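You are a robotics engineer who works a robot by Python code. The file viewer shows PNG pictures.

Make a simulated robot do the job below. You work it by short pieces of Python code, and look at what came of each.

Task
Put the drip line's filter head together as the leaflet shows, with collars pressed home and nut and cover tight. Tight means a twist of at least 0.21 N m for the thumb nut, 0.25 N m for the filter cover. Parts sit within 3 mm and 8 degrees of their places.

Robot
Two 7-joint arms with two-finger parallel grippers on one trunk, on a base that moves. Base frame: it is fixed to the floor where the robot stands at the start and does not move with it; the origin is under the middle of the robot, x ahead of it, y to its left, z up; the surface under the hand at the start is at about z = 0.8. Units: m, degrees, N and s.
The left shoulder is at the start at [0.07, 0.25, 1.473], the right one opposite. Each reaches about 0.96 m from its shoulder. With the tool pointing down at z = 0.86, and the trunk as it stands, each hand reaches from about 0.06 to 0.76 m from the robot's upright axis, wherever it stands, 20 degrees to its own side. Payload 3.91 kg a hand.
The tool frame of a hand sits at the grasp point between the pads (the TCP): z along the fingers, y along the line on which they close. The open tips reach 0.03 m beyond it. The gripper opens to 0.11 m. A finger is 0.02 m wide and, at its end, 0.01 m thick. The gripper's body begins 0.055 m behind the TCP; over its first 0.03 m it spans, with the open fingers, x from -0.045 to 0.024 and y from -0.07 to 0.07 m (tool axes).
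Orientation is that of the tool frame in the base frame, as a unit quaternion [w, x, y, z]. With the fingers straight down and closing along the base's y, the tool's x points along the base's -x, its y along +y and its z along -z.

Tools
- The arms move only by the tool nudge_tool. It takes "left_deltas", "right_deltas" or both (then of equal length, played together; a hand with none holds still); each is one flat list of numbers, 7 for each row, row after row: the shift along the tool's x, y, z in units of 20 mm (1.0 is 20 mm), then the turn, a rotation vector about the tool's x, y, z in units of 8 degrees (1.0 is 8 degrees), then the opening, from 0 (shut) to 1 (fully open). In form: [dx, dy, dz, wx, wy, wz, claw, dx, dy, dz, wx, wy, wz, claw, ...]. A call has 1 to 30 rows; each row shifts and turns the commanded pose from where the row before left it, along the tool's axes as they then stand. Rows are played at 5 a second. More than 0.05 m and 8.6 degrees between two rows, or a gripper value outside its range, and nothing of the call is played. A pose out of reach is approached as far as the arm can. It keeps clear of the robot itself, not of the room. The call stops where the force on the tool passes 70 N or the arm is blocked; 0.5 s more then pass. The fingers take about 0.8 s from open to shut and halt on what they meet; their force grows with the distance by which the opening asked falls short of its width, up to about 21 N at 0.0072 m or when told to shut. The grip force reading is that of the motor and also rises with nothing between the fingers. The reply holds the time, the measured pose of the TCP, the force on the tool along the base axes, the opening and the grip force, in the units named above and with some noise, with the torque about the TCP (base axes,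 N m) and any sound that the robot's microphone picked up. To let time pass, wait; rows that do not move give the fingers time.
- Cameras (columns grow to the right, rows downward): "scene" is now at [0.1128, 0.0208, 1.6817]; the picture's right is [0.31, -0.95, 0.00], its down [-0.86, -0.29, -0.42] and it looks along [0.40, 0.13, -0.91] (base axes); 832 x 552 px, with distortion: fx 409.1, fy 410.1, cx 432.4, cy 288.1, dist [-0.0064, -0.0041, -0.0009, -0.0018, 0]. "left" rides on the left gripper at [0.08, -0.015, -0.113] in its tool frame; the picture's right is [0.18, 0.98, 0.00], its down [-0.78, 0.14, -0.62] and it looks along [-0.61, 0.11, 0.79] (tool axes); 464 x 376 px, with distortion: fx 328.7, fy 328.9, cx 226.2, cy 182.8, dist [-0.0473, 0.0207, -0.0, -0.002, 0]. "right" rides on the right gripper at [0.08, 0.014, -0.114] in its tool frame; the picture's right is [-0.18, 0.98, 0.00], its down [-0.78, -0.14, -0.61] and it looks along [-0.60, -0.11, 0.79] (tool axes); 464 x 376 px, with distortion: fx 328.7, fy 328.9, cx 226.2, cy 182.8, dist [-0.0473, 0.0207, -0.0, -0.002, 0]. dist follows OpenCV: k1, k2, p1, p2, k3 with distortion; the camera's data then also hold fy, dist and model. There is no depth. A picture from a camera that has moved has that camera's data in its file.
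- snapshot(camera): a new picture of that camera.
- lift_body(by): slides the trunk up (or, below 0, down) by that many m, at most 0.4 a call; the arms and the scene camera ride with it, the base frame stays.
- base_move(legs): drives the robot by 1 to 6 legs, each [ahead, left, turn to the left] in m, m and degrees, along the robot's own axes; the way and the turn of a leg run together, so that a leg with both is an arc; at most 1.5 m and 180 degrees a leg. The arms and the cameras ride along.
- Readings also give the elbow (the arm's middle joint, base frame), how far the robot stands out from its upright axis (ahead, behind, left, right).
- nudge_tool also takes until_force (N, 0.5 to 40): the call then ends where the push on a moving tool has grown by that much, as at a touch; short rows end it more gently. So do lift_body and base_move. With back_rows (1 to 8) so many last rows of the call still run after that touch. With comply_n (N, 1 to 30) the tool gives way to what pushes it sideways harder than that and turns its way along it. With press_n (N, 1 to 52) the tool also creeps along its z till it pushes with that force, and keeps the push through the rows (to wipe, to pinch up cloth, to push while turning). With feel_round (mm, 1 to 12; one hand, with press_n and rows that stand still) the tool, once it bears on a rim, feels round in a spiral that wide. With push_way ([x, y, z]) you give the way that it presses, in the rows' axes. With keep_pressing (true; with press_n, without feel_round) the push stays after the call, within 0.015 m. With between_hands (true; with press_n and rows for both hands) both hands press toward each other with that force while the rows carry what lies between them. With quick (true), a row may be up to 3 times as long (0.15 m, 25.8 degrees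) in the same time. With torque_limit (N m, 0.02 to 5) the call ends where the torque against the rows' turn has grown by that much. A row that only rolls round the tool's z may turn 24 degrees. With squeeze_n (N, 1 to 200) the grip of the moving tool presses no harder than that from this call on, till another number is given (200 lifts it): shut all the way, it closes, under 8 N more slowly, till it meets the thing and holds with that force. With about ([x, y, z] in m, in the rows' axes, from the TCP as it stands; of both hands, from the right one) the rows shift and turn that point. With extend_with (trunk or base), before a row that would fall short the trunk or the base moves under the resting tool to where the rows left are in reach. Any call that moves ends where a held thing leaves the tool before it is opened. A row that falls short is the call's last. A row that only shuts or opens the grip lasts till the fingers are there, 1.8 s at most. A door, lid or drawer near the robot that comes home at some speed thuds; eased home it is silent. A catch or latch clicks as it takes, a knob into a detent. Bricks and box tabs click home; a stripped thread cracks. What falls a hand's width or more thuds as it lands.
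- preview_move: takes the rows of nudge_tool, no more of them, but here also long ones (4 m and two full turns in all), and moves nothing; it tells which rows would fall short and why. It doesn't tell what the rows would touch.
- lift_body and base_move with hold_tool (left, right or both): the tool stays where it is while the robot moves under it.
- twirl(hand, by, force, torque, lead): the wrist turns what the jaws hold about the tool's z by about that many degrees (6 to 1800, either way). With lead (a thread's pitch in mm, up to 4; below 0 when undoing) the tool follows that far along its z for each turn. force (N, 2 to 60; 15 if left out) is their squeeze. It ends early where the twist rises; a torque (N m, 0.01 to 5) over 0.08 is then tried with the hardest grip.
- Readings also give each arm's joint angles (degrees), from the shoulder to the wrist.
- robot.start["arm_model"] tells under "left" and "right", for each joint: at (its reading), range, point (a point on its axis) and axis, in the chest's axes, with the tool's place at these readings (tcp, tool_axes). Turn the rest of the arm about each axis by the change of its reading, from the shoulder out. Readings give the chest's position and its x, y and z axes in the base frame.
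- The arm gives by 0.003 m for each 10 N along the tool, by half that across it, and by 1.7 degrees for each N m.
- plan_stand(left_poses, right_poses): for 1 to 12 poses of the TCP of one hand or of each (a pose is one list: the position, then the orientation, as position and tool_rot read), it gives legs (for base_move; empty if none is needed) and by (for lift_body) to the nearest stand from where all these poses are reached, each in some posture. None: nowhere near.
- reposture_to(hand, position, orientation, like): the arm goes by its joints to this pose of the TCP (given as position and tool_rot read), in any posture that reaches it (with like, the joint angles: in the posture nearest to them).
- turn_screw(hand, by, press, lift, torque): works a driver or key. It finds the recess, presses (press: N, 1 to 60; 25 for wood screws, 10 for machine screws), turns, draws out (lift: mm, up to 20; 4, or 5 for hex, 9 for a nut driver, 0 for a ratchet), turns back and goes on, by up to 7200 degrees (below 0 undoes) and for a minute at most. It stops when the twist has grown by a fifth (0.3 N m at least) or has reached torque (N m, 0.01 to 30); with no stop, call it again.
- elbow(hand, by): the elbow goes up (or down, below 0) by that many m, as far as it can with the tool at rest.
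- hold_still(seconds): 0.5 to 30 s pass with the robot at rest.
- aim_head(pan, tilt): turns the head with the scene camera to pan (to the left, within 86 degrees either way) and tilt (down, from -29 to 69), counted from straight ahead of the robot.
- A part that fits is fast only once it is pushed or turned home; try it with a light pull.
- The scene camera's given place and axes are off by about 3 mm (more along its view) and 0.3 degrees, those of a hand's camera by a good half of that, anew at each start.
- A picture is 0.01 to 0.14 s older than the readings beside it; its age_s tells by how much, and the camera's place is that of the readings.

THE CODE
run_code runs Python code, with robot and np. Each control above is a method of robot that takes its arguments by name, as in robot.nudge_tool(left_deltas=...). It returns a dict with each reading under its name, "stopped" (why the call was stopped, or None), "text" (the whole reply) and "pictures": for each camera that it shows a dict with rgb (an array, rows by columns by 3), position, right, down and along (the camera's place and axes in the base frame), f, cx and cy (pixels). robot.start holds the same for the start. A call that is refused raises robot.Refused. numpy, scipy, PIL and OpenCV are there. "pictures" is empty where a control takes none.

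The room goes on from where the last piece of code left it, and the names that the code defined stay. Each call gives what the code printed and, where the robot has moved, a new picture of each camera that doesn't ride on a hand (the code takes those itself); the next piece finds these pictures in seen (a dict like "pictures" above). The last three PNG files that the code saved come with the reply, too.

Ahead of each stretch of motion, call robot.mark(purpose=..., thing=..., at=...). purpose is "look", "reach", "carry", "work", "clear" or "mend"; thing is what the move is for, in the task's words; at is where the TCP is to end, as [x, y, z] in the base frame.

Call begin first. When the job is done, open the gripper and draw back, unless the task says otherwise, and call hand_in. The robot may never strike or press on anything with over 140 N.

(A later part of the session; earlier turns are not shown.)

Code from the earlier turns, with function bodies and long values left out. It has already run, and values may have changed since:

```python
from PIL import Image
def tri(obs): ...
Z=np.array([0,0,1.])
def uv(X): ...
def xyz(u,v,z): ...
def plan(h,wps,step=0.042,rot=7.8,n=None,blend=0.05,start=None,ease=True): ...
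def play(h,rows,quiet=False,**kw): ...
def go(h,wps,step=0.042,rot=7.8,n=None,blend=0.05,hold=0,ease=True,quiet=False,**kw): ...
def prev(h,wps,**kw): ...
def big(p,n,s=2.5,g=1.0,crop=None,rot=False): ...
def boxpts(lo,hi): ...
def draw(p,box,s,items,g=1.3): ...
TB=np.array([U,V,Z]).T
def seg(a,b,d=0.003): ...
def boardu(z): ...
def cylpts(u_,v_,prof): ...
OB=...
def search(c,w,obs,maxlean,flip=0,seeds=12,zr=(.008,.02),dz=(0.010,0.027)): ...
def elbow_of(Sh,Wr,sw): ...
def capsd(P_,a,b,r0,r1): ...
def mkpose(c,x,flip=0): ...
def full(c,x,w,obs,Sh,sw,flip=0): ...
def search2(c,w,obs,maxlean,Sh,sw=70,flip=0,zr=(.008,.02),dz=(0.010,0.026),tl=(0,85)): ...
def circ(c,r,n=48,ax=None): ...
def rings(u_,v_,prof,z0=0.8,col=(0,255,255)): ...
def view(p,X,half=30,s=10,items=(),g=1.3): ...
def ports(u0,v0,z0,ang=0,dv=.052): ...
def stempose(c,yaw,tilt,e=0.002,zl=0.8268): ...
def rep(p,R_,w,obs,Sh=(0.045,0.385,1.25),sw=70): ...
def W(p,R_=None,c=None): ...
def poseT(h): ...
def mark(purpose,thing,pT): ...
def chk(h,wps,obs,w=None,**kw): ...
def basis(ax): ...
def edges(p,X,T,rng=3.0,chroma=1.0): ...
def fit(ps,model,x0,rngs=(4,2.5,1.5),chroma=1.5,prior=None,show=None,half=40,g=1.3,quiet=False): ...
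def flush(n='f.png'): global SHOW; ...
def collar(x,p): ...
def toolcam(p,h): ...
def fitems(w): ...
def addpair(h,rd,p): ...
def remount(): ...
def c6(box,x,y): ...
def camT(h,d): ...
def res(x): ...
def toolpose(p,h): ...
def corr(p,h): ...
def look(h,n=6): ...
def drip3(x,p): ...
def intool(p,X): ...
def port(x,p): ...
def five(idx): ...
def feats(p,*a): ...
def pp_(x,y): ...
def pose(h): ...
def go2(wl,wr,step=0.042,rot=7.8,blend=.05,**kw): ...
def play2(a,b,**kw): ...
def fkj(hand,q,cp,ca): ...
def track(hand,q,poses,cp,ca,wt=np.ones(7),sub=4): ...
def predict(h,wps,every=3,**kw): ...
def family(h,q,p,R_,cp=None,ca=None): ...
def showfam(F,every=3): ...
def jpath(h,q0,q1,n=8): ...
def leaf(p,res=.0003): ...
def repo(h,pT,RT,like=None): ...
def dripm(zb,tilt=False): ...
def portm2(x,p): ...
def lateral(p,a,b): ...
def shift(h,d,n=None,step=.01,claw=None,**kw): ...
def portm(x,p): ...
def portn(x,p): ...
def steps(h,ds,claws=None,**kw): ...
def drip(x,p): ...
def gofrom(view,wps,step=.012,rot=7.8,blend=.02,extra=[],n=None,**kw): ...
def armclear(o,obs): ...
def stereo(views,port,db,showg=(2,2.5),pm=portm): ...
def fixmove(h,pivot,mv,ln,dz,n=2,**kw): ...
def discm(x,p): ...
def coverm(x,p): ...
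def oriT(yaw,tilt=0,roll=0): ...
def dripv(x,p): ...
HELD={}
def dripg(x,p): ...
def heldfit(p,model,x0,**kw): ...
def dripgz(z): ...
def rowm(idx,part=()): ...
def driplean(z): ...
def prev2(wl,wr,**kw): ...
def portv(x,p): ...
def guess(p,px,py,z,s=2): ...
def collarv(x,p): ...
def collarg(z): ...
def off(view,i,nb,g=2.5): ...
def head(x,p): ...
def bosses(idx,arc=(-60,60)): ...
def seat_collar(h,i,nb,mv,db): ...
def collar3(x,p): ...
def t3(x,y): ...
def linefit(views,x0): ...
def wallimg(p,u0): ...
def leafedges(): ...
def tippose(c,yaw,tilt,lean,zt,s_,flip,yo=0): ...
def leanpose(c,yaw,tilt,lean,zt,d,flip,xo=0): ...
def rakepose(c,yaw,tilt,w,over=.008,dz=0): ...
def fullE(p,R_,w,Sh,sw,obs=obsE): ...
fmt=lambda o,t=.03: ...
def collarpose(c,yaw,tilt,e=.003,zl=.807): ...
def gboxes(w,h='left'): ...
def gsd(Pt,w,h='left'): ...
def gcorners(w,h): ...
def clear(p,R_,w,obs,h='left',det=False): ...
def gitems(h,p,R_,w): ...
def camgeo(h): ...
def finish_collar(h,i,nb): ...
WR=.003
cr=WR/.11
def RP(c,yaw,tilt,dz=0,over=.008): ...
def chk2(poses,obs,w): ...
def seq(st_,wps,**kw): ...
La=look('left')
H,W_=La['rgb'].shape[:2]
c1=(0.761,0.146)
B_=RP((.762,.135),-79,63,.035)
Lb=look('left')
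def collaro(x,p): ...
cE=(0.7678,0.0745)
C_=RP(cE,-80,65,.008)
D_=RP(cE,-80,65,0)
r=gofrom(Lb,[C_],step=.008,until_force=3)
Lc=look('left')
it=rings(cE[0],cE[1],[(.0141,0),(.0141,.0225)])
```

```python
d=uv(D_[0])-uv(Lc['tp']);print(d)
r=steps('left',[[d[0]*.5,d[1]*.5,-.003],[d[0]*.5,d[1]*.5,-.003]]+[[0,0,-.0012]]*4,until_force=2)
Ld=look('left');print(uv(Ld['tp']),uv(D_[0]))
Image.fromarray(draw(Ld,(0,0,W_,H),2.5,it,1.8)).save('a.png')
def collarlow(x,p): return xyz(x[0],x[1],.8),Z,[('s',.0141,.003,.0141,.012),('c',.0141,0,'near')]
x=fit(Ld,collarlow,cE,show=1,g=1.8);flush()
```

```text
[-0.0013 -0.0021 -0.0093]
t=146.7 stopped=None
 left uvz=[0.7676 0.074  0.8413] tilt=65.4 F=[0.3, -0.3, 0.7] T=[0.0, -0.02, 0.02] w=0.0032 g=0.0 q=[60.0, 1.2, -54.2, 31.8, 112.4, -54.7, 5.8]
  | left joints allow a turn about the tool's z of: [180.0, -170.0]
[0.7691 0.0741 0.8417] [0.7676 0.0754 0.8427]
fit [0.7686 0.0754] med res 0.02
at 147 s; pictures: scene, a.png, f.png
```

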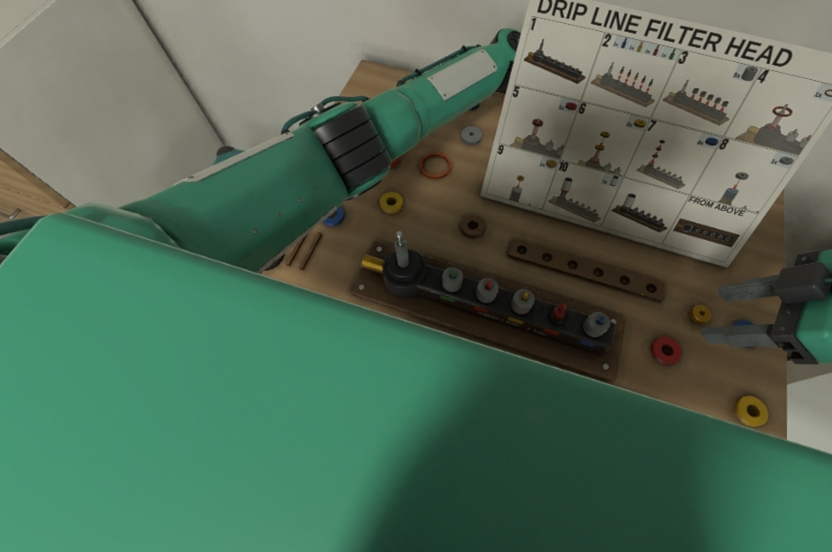

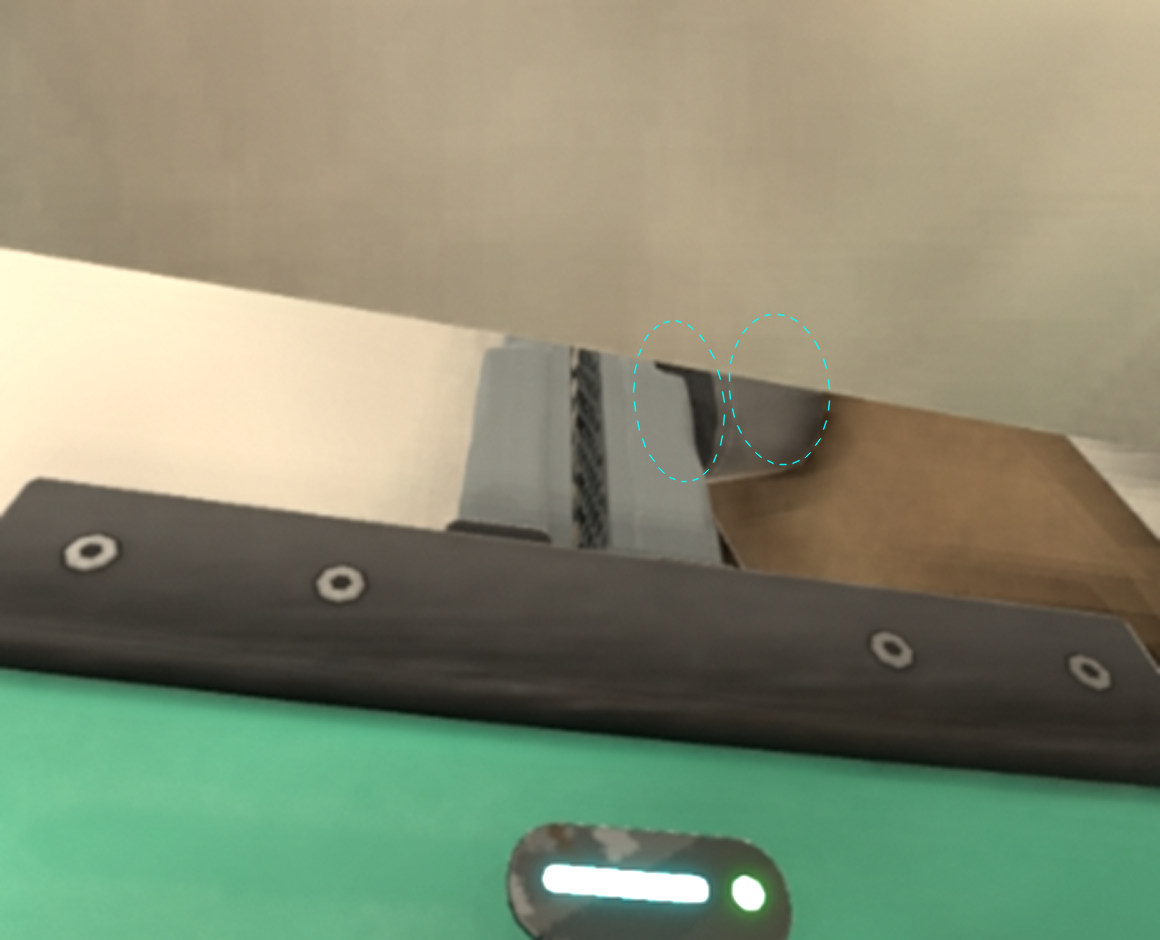

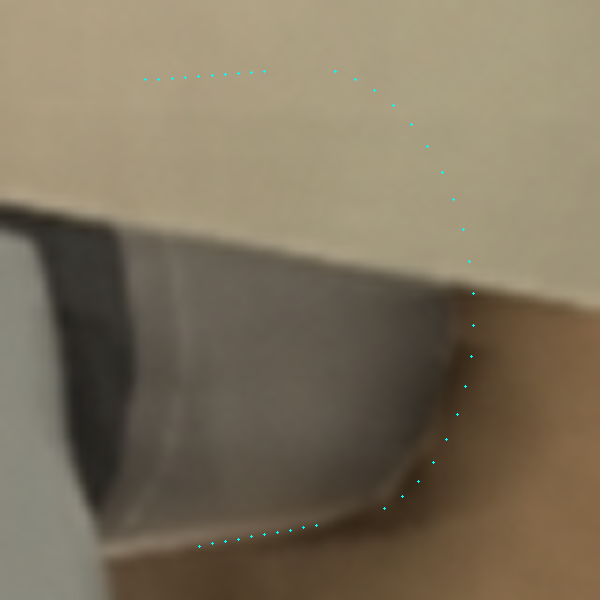

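```python
p_,R_=poseT('left');print({k:round(v*1000,1) for k,v in clear(p_+[0,0,-.003],R_,WR,['orange','bdisc']).items()})
r=steps('left',[[-.0003,0,-.0008]]*4,until_force=1.5)
Ld=look('left');print(uv(Ld['tp']),uv(D_[0]))
Image.fromarray(draw(Ld,(0,0,W_,H),2.5,it,1.8)).save('a.png')
```

```text
{'wall': np.float64(9.2), 'table': np.float64(9.4), 'leaf': np.float64(6.8), 'orange': np.float64(29.1), 'bdisc': np.float64(64.6)}
t=147.7 stopped=stopped in row 2 (left hand): the force on the tool changed by as much as was asked; the commanded pose now lies on the row's line, as far along as the tool got
 left uvz=[0.7677 0.0741 0.8412] tilt=65.4 F=[-0.6, 0.2, 2.0] T=[0.0, 0.02, 0.01] w=0.0028 g=0.1 q=[60.1, 1.2, -54.2, 31.6, 112.4, -54.8, 5.7]
  | left joints allow a turn about the tool's z of: [170.0, -170.0]
  | stopped in row 2 (left hand): the force on the tool changed by as much as was asked; the commanded pose now lies on the row's line, as far along as the tool got
[0.7692 0.0742 0.8415] [0.7676 0.0754 0.8427]
at 148 s; pictures: scene, a.png
```

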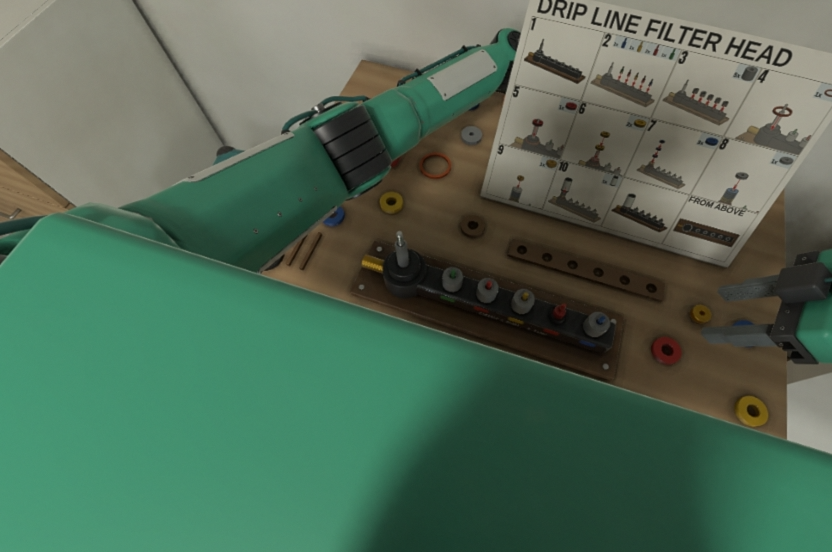

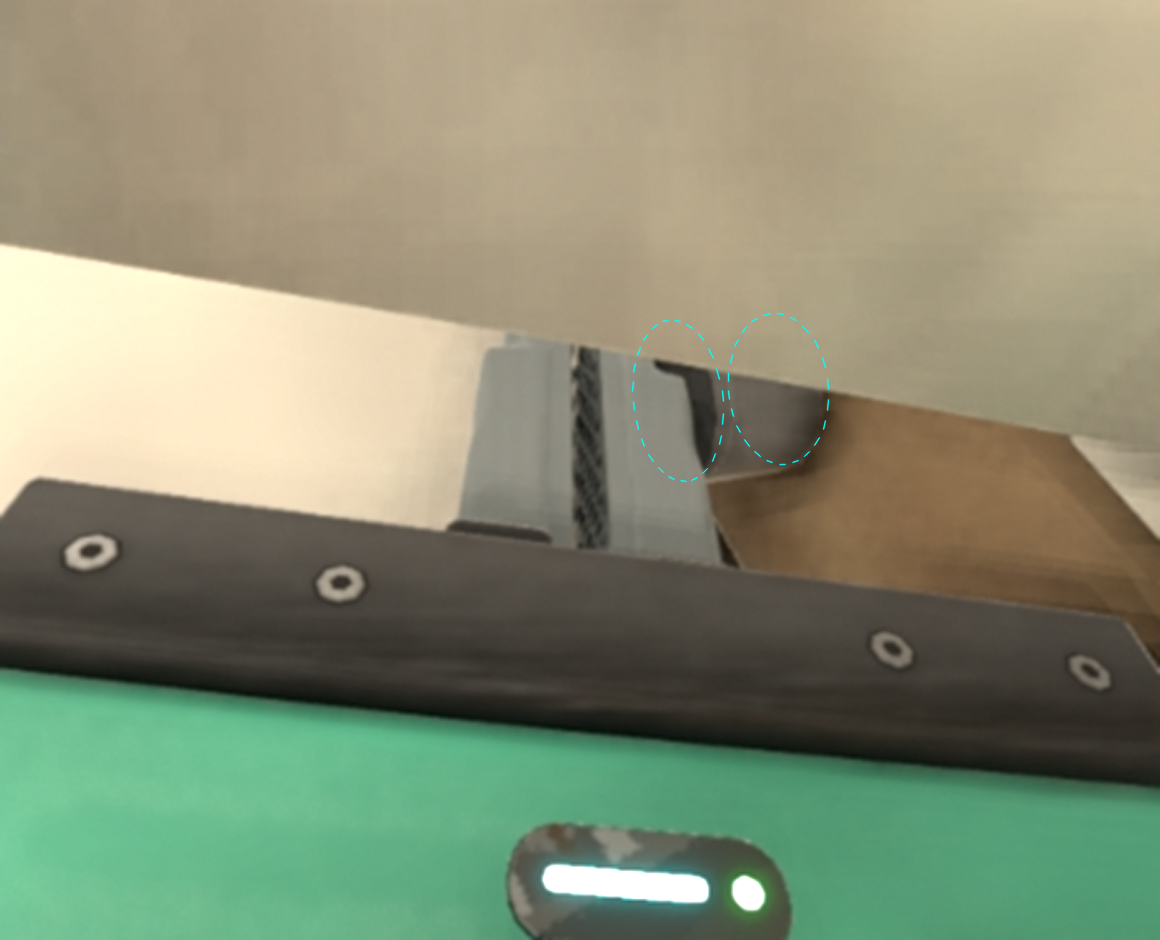

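```python
offs=TB@np.array([.0008,-.0012,-.0010])
E_=RP((.766,.105),-76,59);F_=RP(c1,-68,50)
E_=(E_[0]+offs,E_[1],cr);F_=(F_[0]+offs,F_[1],cr)
mark('work','rake the last collar out from behind the leaflet',uv(F_[0]))
chk2(seq((Ld['tp'],Ld['tR']),[E_,F_]),['orange','bdisc','plate'],WR)
r=gofrom(Ld,[E_],step=.005,until_force=6)
Le=look('left');print(uv(Le['tp']),uv(E_[0]))
it=rings(.766,.105,[(.0141,0),(.0141,.0225)])
Image.fromarray(draw(Le,(0,0,W_,H),2.5,it,1.8)).save('a.png')
```

```text
clearance {'wall': 8.6, 'table': 14.6, 'leaf': 9.9, 'orange': 12.5}
t=149.4 stopped=None
 left uvz=[0.7647 0.1025 0.844 ] tilt=58.9 F=[0.0, -1.3, 4.0] T=[-0.06, -0.01, 0.01] w=0.0026 g=0.0 q=[59.6, 7.8, -59.4, 43.3, 105.6, -50.2, 19.7]
  | left joints allow a turn about the tool's z of: [190.0, -160.0]
[0.7652 0.1031 0.8433] [0.7671 0.1025 0.8431]
at 149 s; pictures: scene, a.png
```

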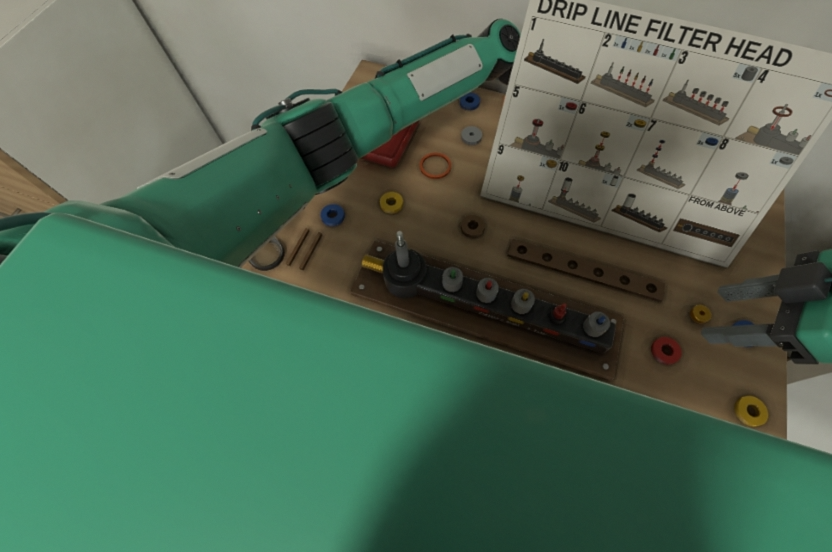

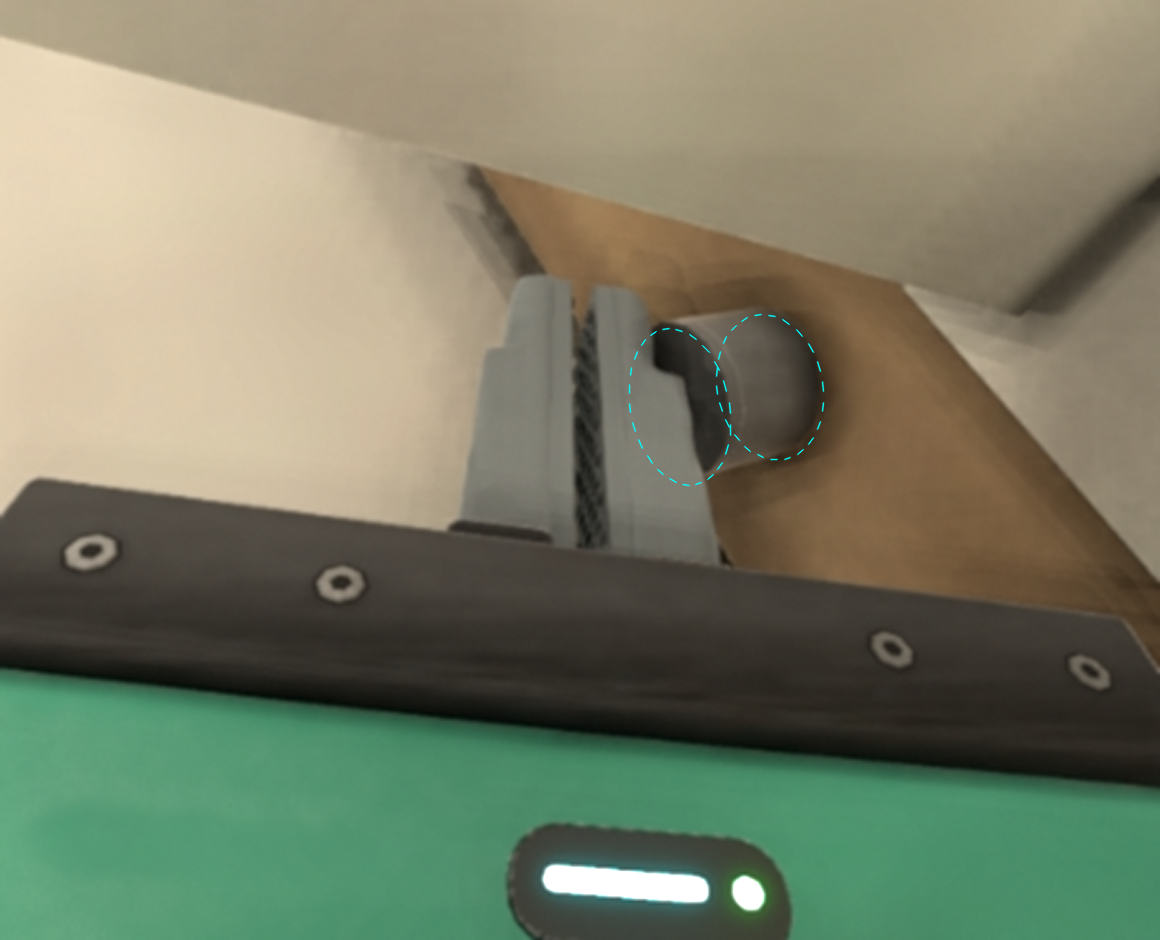

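```python
F2=(F_[0]+TB@np.array([-.0005,0,.0005]),F_[1],cr)
r=gofrom(Le,[F2],step=.005,until_force=6)
Lf=look('left');print(uv(Lf['tp']),uv(F2[0]))
it=rings(*c1,[(.0141,0),(.0141,.0225)])
Image.fromarray(draw(Lf,(0,0,W_,H),2.5,it,1.8)).save('a.png')
x=fit(Lf,collarlow,c1,rngs=(6,4,2.5,1.5),show=1,g=1.8);flush()
```

```text
t=151.4 stopped=None
 left uvz=[0.7633 0.1398 0.8465] tilt=50.0 F=[-0.5, -0.5, 2.0] T=[-0.01, -0.04, 0.0] w=0.0033 g=0.1 q=[61.9, 14.6, -66.9, 53.8, 95.0, -46.4, 40.9]
  | left joints allow a turn about the tool's z of: [210.0, -130.0]
[0.7632 0.1397 0.8467] [0.7631 0.1403 0.8453]
fit [0.7614 0.1432] med res 0.08
at 151 s; pictures: scene, a.png, f.png
```

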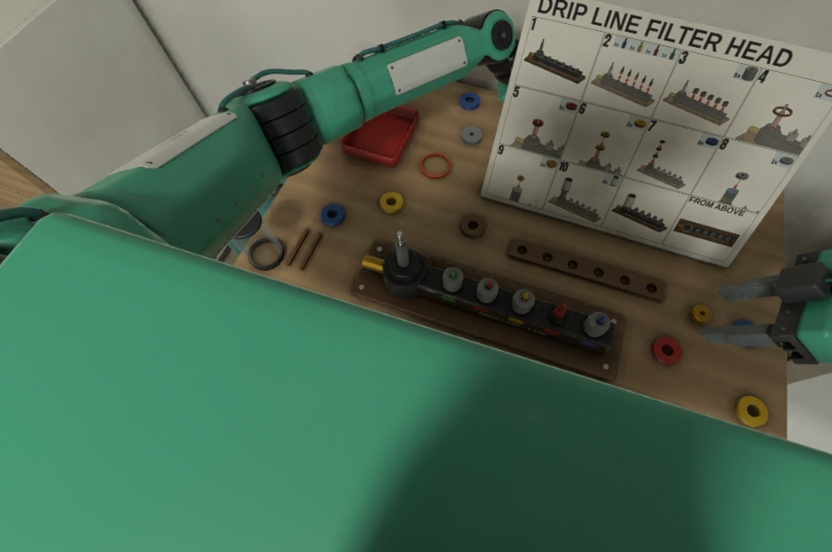

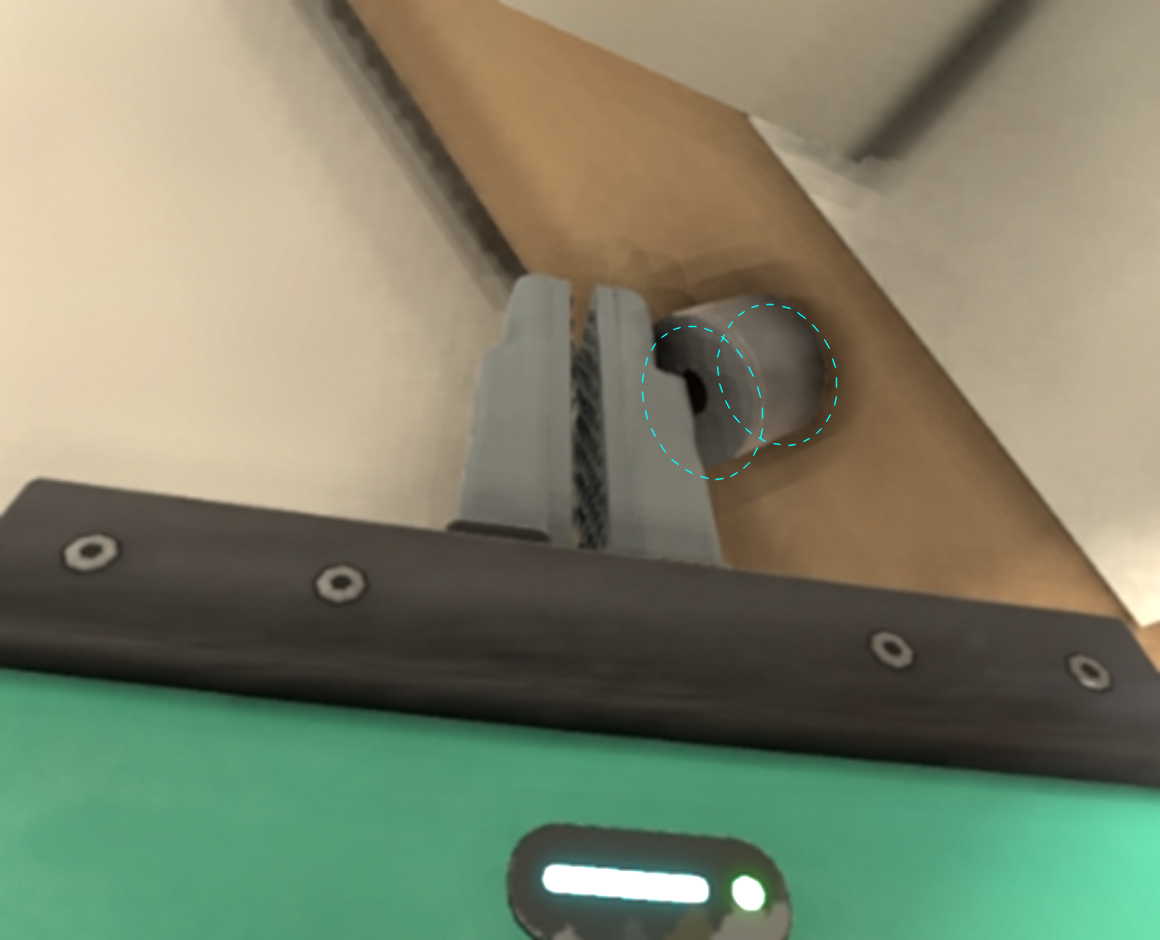

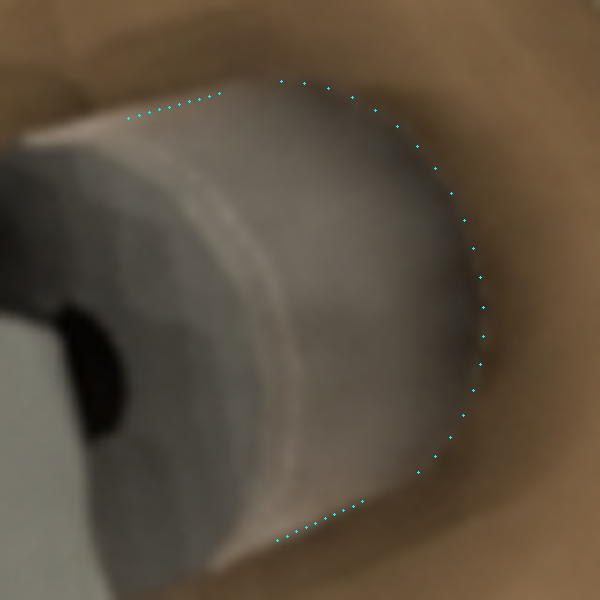

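```python
cN=np.array([.7614,.1432])
ctr=OB['collarE'].mean(0);print(ctr)
OB['collarE']=OB['collarE']+[cN[0]-ctr[0],cN[1]-ctr[1],0]
obs=['orange','bdisc','plate']
for tl in (34,38,42,46):
    for yw in (-55,-60,-65,-70,-75):
        p,R_=collarpose(cN,yw,tl);c_=clear(p,R_,.04,obs);print(tl,yw,fmt(c_,.03))
```

```text
[0.7682 0.0756 0.812 ]
34 -55 {'wall': 18.7, 'table': 7.0, 'leaf': -9.4, 'orange': 27.1}
34 -60 {'wall': 14.3, 'table': 7.0, 'leaf': -0.0, 'orange': 28.0}
34 -65 {'wall': 10.2, 'table': 7.0, 'leaf': 8.9, 'orange': 29.4}
34 -70 {'wall': 6.4, 'table': 7.0, 'leaf': 12.2}
34 -75 {'wall': 2.9, 'table': 7.0, 'leaf': 13.3}
38 -55 {'wall': 19.3, 'table': 7.0, 'leaf': -5.3, 'orange': 22.7}
38 -60 {'wall': 17.5, 'table': 7.0, 'leaf': 5.4, 'orange': 22.9}
38 -65 {'wall': 12.9, 'table': 7.0, 'leaf': 10.7, 'orange': 23.9}
38 -70 {'wall': 8.6, 'table': 7.0, 'leaf': 13.7, 'orange': 25.3}
38 -75 {'wall': 4.6, 'table': 7.0, 'leaf': 13.3, 'orange': 26.8}
42 -55 {'wall': 19.8, 'table': 7.0, 'leaf': 0.8, 'orange': 18.2}
42 -60 {'wall': 19.2, 'table': 7.0, 'leaf': 9.2, 'orange': 18.1}
42 -65 {'wall': 15.6, 'table': 7.0, 'leaf': 13.2, 'orange': 18.5}
42 -70 {'wall': 10.8, 'table': 7.0, 'leaf': 13.7, 'orange': 19.6}
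42 -75 {'wall': 6.3, 'table': 7.0, 'leaf': 13.3, 'orange': 20.9}
46 -55 {'wall': 20.4, 'table': 7.0, 'leaf': 7.7, 'orange': 14.3}
46 -60 {'wall': 19.7, 'table': 7.0, 'leaf': 11.0, 'orange': 13.3}
46 -65 {'wall': 18.1, 'table': 7.0, 'leaf': 13.3, 'orange': 13.3}
46 -70 {'wall': 12.9, 'table': 7.0, 'leaf': 13.6, 'orange': 13.8}
46 -75 {'wall': 7.9, 'table': 7.0, 'leaf': 13.3, 'orange': 15.0}
at 151 s; pictures: none, as the robot has not moved
```

```python
pG,RG=collarpose(cN,-65,42);print(pG)
p0,R0=poseT('left')
wo=.042/.11
def mk(d1,d2,d3):
    return [W(p0+d1,R0,cr),W(p0+d2,oriT(-66,46,-45),.15),W(pG+d3,RG,wo)]
for d1,d2,d3 in [((-.001,.002,.015),(-.008,.018,.035),(-.006,.018,.032)),((-.001,.002,.015),(-.010,.028,.042),(-.008,.022,.036)),((-.001,.002,.015),(-.012,.035,.05),(-.009,.025,.04))]:
    wp=mk(np.array(d1),np.array(d2),np.array(d3))
    _,ps=plan('left',wp,step=.004,rot=2,ease=False,blend=.02);m={}
    for q,Q,c in ps[3:]:
        for k,v in clear(TB.T@q,TB.T@Q,c*.11,obs+['collarE']).items(): m[k]=min(m.get(k,9),v)
    print(fmt(m,.05)); chk2(seq(wp[-1],[W(pG,RG,wo)]),obs+['collarE'],.042)
o=predict('left',wp+[W(pG,RG,wo)],step=.012,blend=.02);armclear(o,['cover','spindle','leaf'])
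prev('left',wp+[W(pG,RG,wo)],step=.02,blend=.02)
```

```text
[0.7548 0.1574 0.836 ]
{'wall': 20.6, 'table': 31.9, 'leaf': 2.6, 'orange': 16.9, 'collarE': 8.4}
clearance {'wall': 15.6, 'table': 7.0, 'leaf': 12.2, 'orange': 18.5, 'plate': 44.5, 'collarE': 6.5}
{'wall': 22.7, 'table': 32.4, 'leaf': 0.6, 'orange': 17.3, 'collarE': 8.8}
clearance {'wall': 15.6, 'table': 7.0, 'leaf': 12.2, 'orange': 18.5, 'plate': 44.5, 'collarE': 6.6}
{'wall': 23.0, 'table': 32.8, 'leaf': -2.5, 'orange': 17.6, 'collarE': 9.2}
clearance {'wall': 15.6, 'table': 7.0, 'leaf': 12.2, 'orange': 18.5, 'plate': 44.5, 'collarE': 6.6}
0 [ 62.  14. -67.  53.  95. -47.  41.] elbow [0.395 0.469 1.012] wrist [0.709 0.276 0.975]
3 [ 64.  17. -68.  58.  93. -49.  28.] elbow [0.395 0.489 1.024] wrist [0.704 0.286 1.002]
6 [ 65.  20. -69.  62.  91. -50.  10.] elbow [0.394 0.508 1.035] wrist [0.698 0.297 1.023]
9 [ 66.  21. -70.  63.  90. -51. -10.] elbow [0.393 0.513 1.037] wrist [0.695 0.299 1.024]
12 [ 66.  21. -71.  63.  88. -51. -31.] elbow [0.393 0.512 1.037] wrist [0.693 0.296 1.016]
15 [ 64.  18. -71.  58.  88. -49. -37.] elbow [0.396 0.49  1.026] wrist [0.699 0.279 0.988]
17 [ 64.  16. -71.  56.  88. -49. -39.] elbow [0.397 0.479 1.022] wrist [0.701 0.273 0.977]
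arm clearance {'cover': 49, 'spindle': 121, 'leaf': 33}
16 rows: every row is in reach
at 151 s; pictures: scene
```

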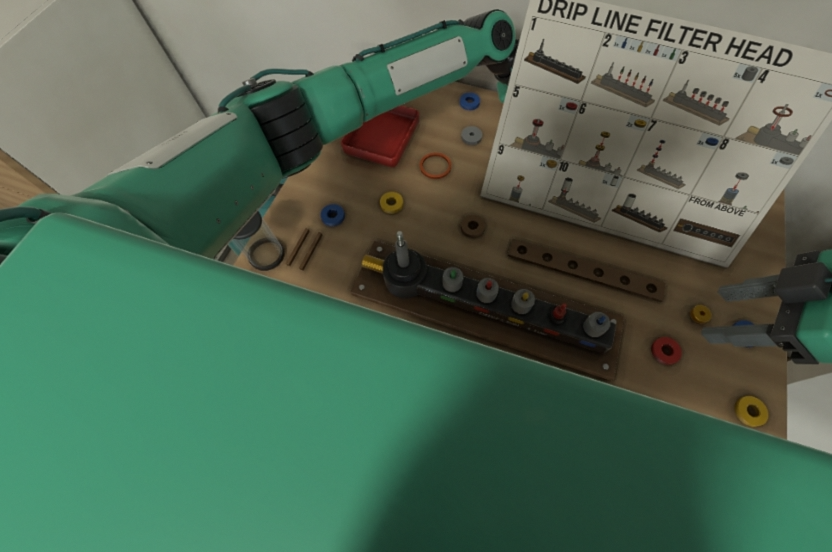

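```python
from scipy.optimize import minimize
st0=(TB@p0,TB@R0)
def mk(x):
    return [W(p0+[x[0],.002,.012],oriT(-68+x[9],50,-88),cr),W(p0+x[1:4],oriT(-66+x[4],46+x[5],-45),.12),W(pG+x[6:9],oriT(-65+x[10],42+x[11]),wo),W(pG,RG,wo)]
def ev(x,pr=False):
    wp=mk(x);_,ps=plan('left',wp,step=.007,rot=5,ease=False,blend=.015,start=st0);m={}
    for i,(q,Q,c) in enumerate(ps):
        for k,v in clear(TB.T@q,TB.T@Q,c*.11,['orange']+(['collarE'] if i>1 else [])).items(): m[k]=min(m.get(k,9),v)
    if pr: print(fmt(m,.05))
    return min(m['wall'],m['leaf'],m['orange'],m['collarE']+.007)
x=np.array([.002,.0,.012,.022,0,0,-.004,.016,.026,0,0,0]);sg=np.array([.002,.003,.004,.004,2,2,.002,.004,.003,1,2,2])
best=ev(x,1);rng=np.random.default_rng(0)
import time;t0=time.time();k=0
while time.time()-t0<40 and best<.0128:
    y=x+sg*rng.normal(size=len(x))*(rng.random(len(x))<.5);y[8]=max(y[8],.02);e=ev(y);k+=1
    if e>best: x,best=y,e
print(k,np.round(x,4),best);ev(x,1);xopt=x
```

```text
{'wall': 15.6, 'table': 7.0, 'leaf': 9.8, 'orange': 12.0, 'collarE': 5.6}
655 [ 0.0061  0.0098  0.0181  0.0368 -0.6206  8.1558 -0.005   0.016   0.02    2.5987  0.0972  5.7904] 0.01200323039941876
{'wall': 12.1, 'table': 7.0, 'leaf': 12.2, 'orange': 12.0, 'collarE': 6.4}
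at 151 s; pictures: none, as the robot has not moved
```

```python
x=np.array([.0035,.003,.012,.024,0,1,-.004,.016,.026,0,0,0]);b=ev(x,1)
wp=mk(x)
if b>.0105:
    mark('reach','last grey collar',pG)
    r=gofrom(Lf,wp[:3],step=.008,rot=6,blend=.015,until_force=3)
    Lg=look('left');print(uv(Lg['tp']),uv(wp[2][0]))
    it=rings(*cN,[(.0141,0),(.0141,.0225)])
    Image.fromarray(draw(Lg,(0,0,W_,H),2.5,it,1.8)).save('a.png')
    x=fit(Lg,collaro,cN,rngs=(6,4,2.5,1.5),show=1,g=1.8);flush()
```

```text
{'wall': 15.0, 'table': 7.0, 'leaf': 11.3, 'orange': 11.4, 'collarE': 6.3}
t=155.8 stopped=None
 left uvz=[0.7503 0.1733 0.86  ] tilt=41.8 F=[-0.5, 0.4, 0.2] T=[-0.01, 0.0, -0.03] w=0.0423 g=0.1 q=[65.4, 19.9, -72.0, 62.0, 87.6, -50.1, -34.8]
  | left joints allow a turn about the tool's z of: [130.0, -210.0]
[0.7498 0.1739 0.8596] [0.7508 0.1734 0.862 ]
fit [0.7601 0.1451] med res 0.10
at 156 s; pictures: scene, a.png, f.png
```

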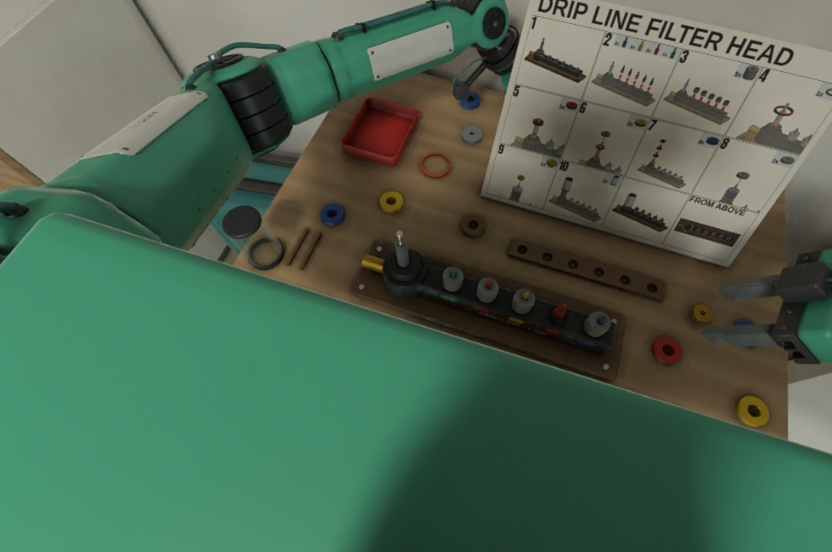

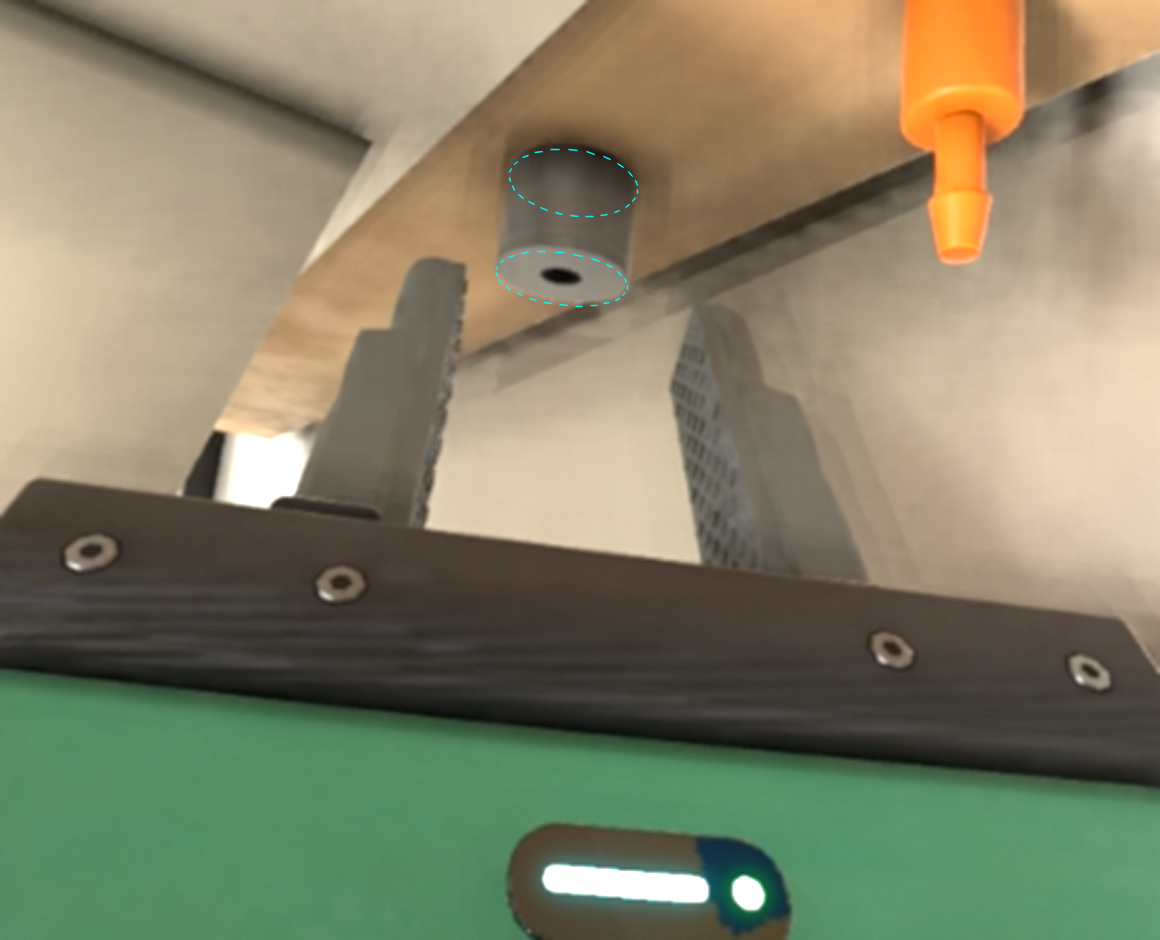

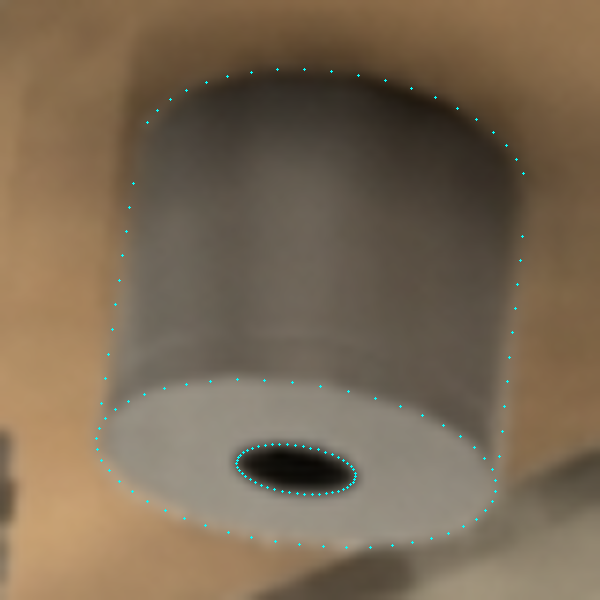

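```python
cN2=np.array([.7604,.1447])
print('orange pts top',OB['orange'][:,2].max(),OB['orange'].mean(0))
Xt,res=tri([(Lg,958/2.5-.3,256/2.5-.3),(La,735/2.5-.3,341/2.5-.3)]);print(uv(Xt),res)
pG,RG=collarpose(cN2,-65,42);print(fmt(clear(pG,RG,.042,obs),.05))
c,Rm,e=camgeo('left');print('cam',pG+RG@c,e,(boxpts(-e,e)@Rm.T+c)@RG.T+pG)
```

```text
orange pts top 0.8430000000000001 [0.7705 0.2308 0.8242]
[0.7725 0.228  0.8403] [array([-0.3,  0.1]), array([0.1, 0.1])]
{'wall': 16.6, 'table': 7.0, 'leaf': 12.3, 'orange': 18.2, 'plate': 44.6}
cam [0.6776 0.2848 0.8688] [0.0115 0.0115 0.011 ] [[0.6601 0.2889 0.8609]
 [0.6714 0.2704 0.857 ]
 [0.6646 0.2868 0.8834]
 [0.6759 0.2684 0.8794]
 [0.6793 0.3012 0.8582]
 [0.6906 0.2828 0.8542]
 [0.6838 0.2992 0.8807]
 [0.6951 0.2807 0.8767]]
at 156 s; pictures: none, as the robot has not moved
```

```python
r=gofrom(Lg,[W(pG,RG,wo)],step=.007,until_force=3)
Lh=look('left');print(uv(Lh['tp']),pG)
x=fit(Lh,collaro,cN2,rngs=(4,2.5,1.5),show=1,g=1.8);print('in tool',intool(Lh,xyz(*x,.8))*1000, 'wanted',RG.T@(np.r_[cN2,.8]-pG)*1000);flush()
big(Lh,'a.png',2.5,1.6)
```

```text
t=157.5 stopped=None
 left uvz=[0.7546 0.159  0.8383] tilt=42.2 F=[-0.3, 0.2, 0.1] T=[-0.02, -0.02, 0.0] w=0.0423 g=0.1 q=[64.0, 17.0, -71.6, 57.9, 87.7, -48.6, -37.3]
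  | left joints allow a turn about the tool's z of: [130.0, -210.0]
[0.7553 0.159  0.8386] [0.7538 0.1589 0.836 ]
fit [0.7618 0.1431] med res 0.10
in tool [13.1648 -0.8444 40.1426] wanted [12.4545 -0.     37.2094]
at 158 s; pictures: scene, f.png, a.png
```

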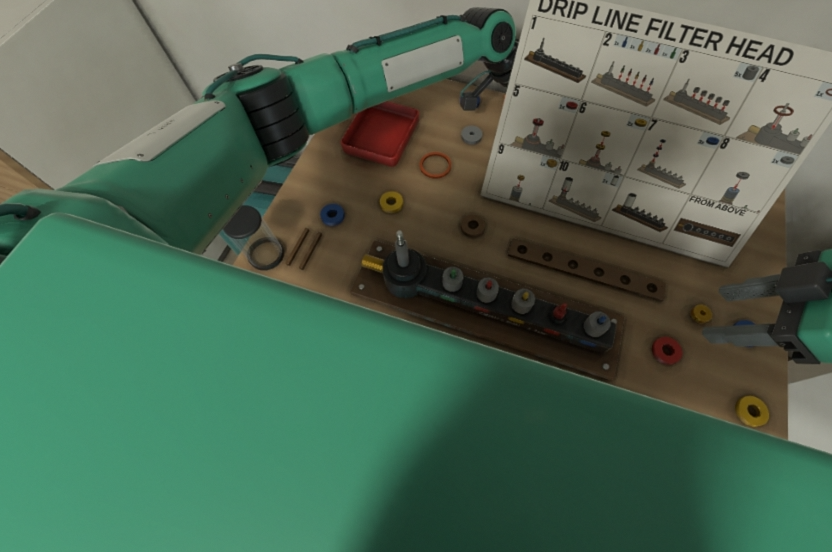

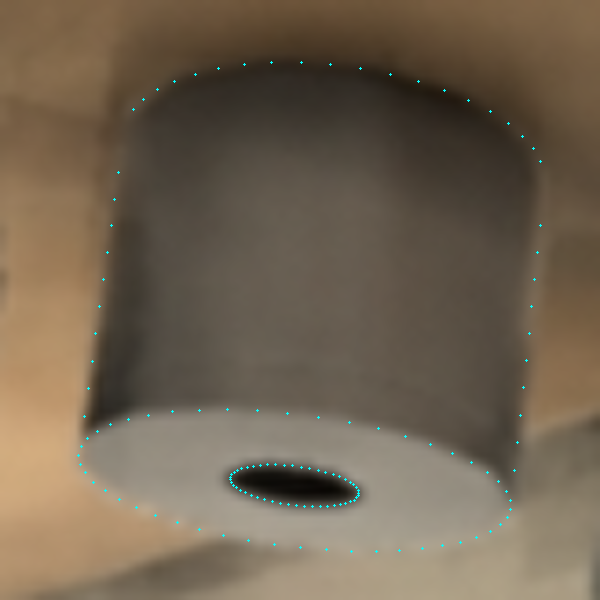

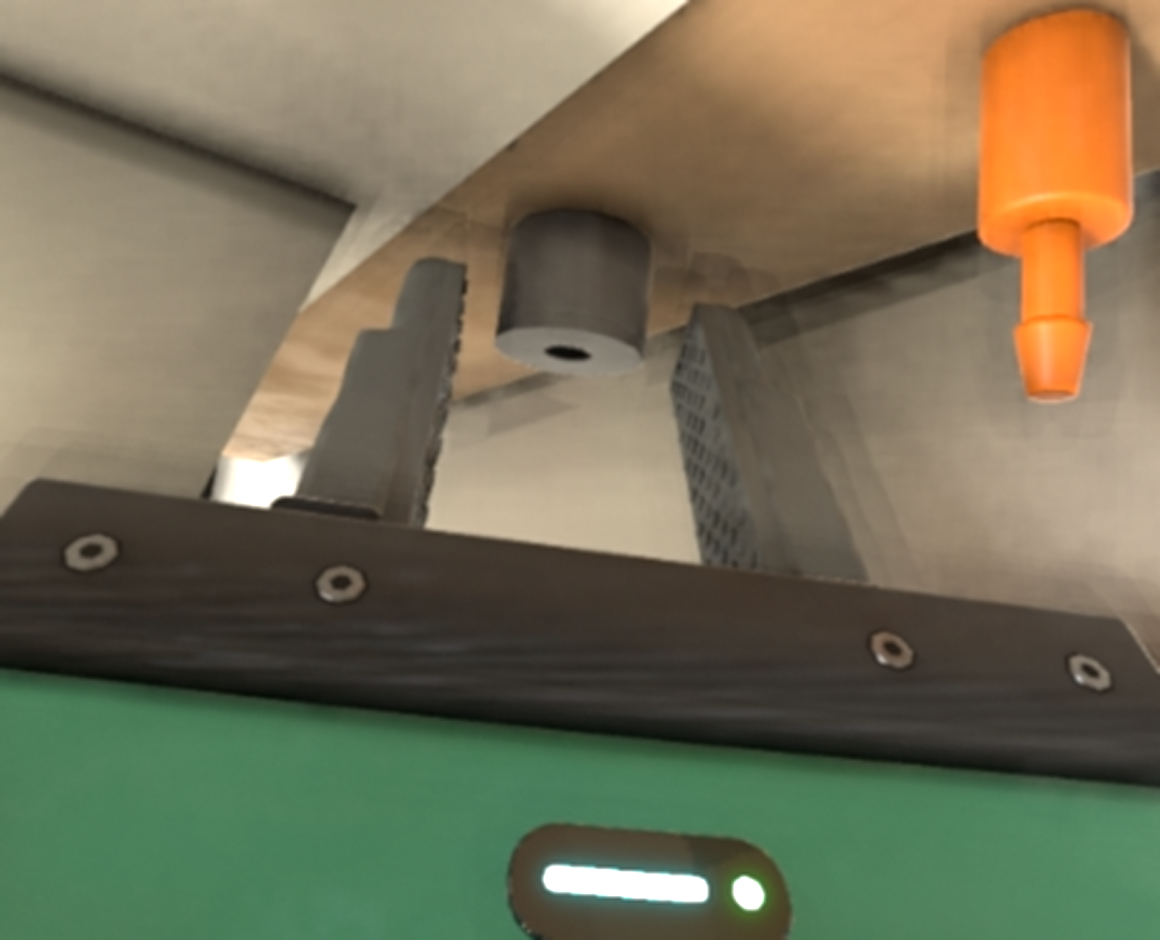

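```python
r=play('left',[[.0007/.02,-.0006/.02,.003/.02,0,0,0,wo],[0]*7])
Li=look('left');print(uv(Li['tp']))
x=fit(Li,collaro,cN2,rngs=(5,2.5,1.5),show=1,g=1.8);HELD['left']=intool(Li,xyz(*x,.8));print('in tool',HELD['left']*1000);AXH=Li['tR'].T@Z;print(AXH);flush()
big(Li,'a.png',2.5,1.6)
```

```text
t=158.4 stopped=None
 left uvz=[0.7533 0.1568 0.8353] tilt=42.2 F=[0.5, 0.0, 1.2] T=[0.02, -0.01, -0.02] w=0.0277 g=21.4 q=[63.9, 16.8, -71.7, 57.7, 87.5, -48.5, -37.2]
  | left joints allow a turn about the tool's z of: [130.0, -210.0]
[0.753  0.1566 0.835 ]
fit [0.7578 0.1456] med res 0.03
in tool [14.53   -0.2938 34.0683]
[-0.6707  0.0005 -0.7418]
at 158 s; pictures: scene, f.png, a.png
```

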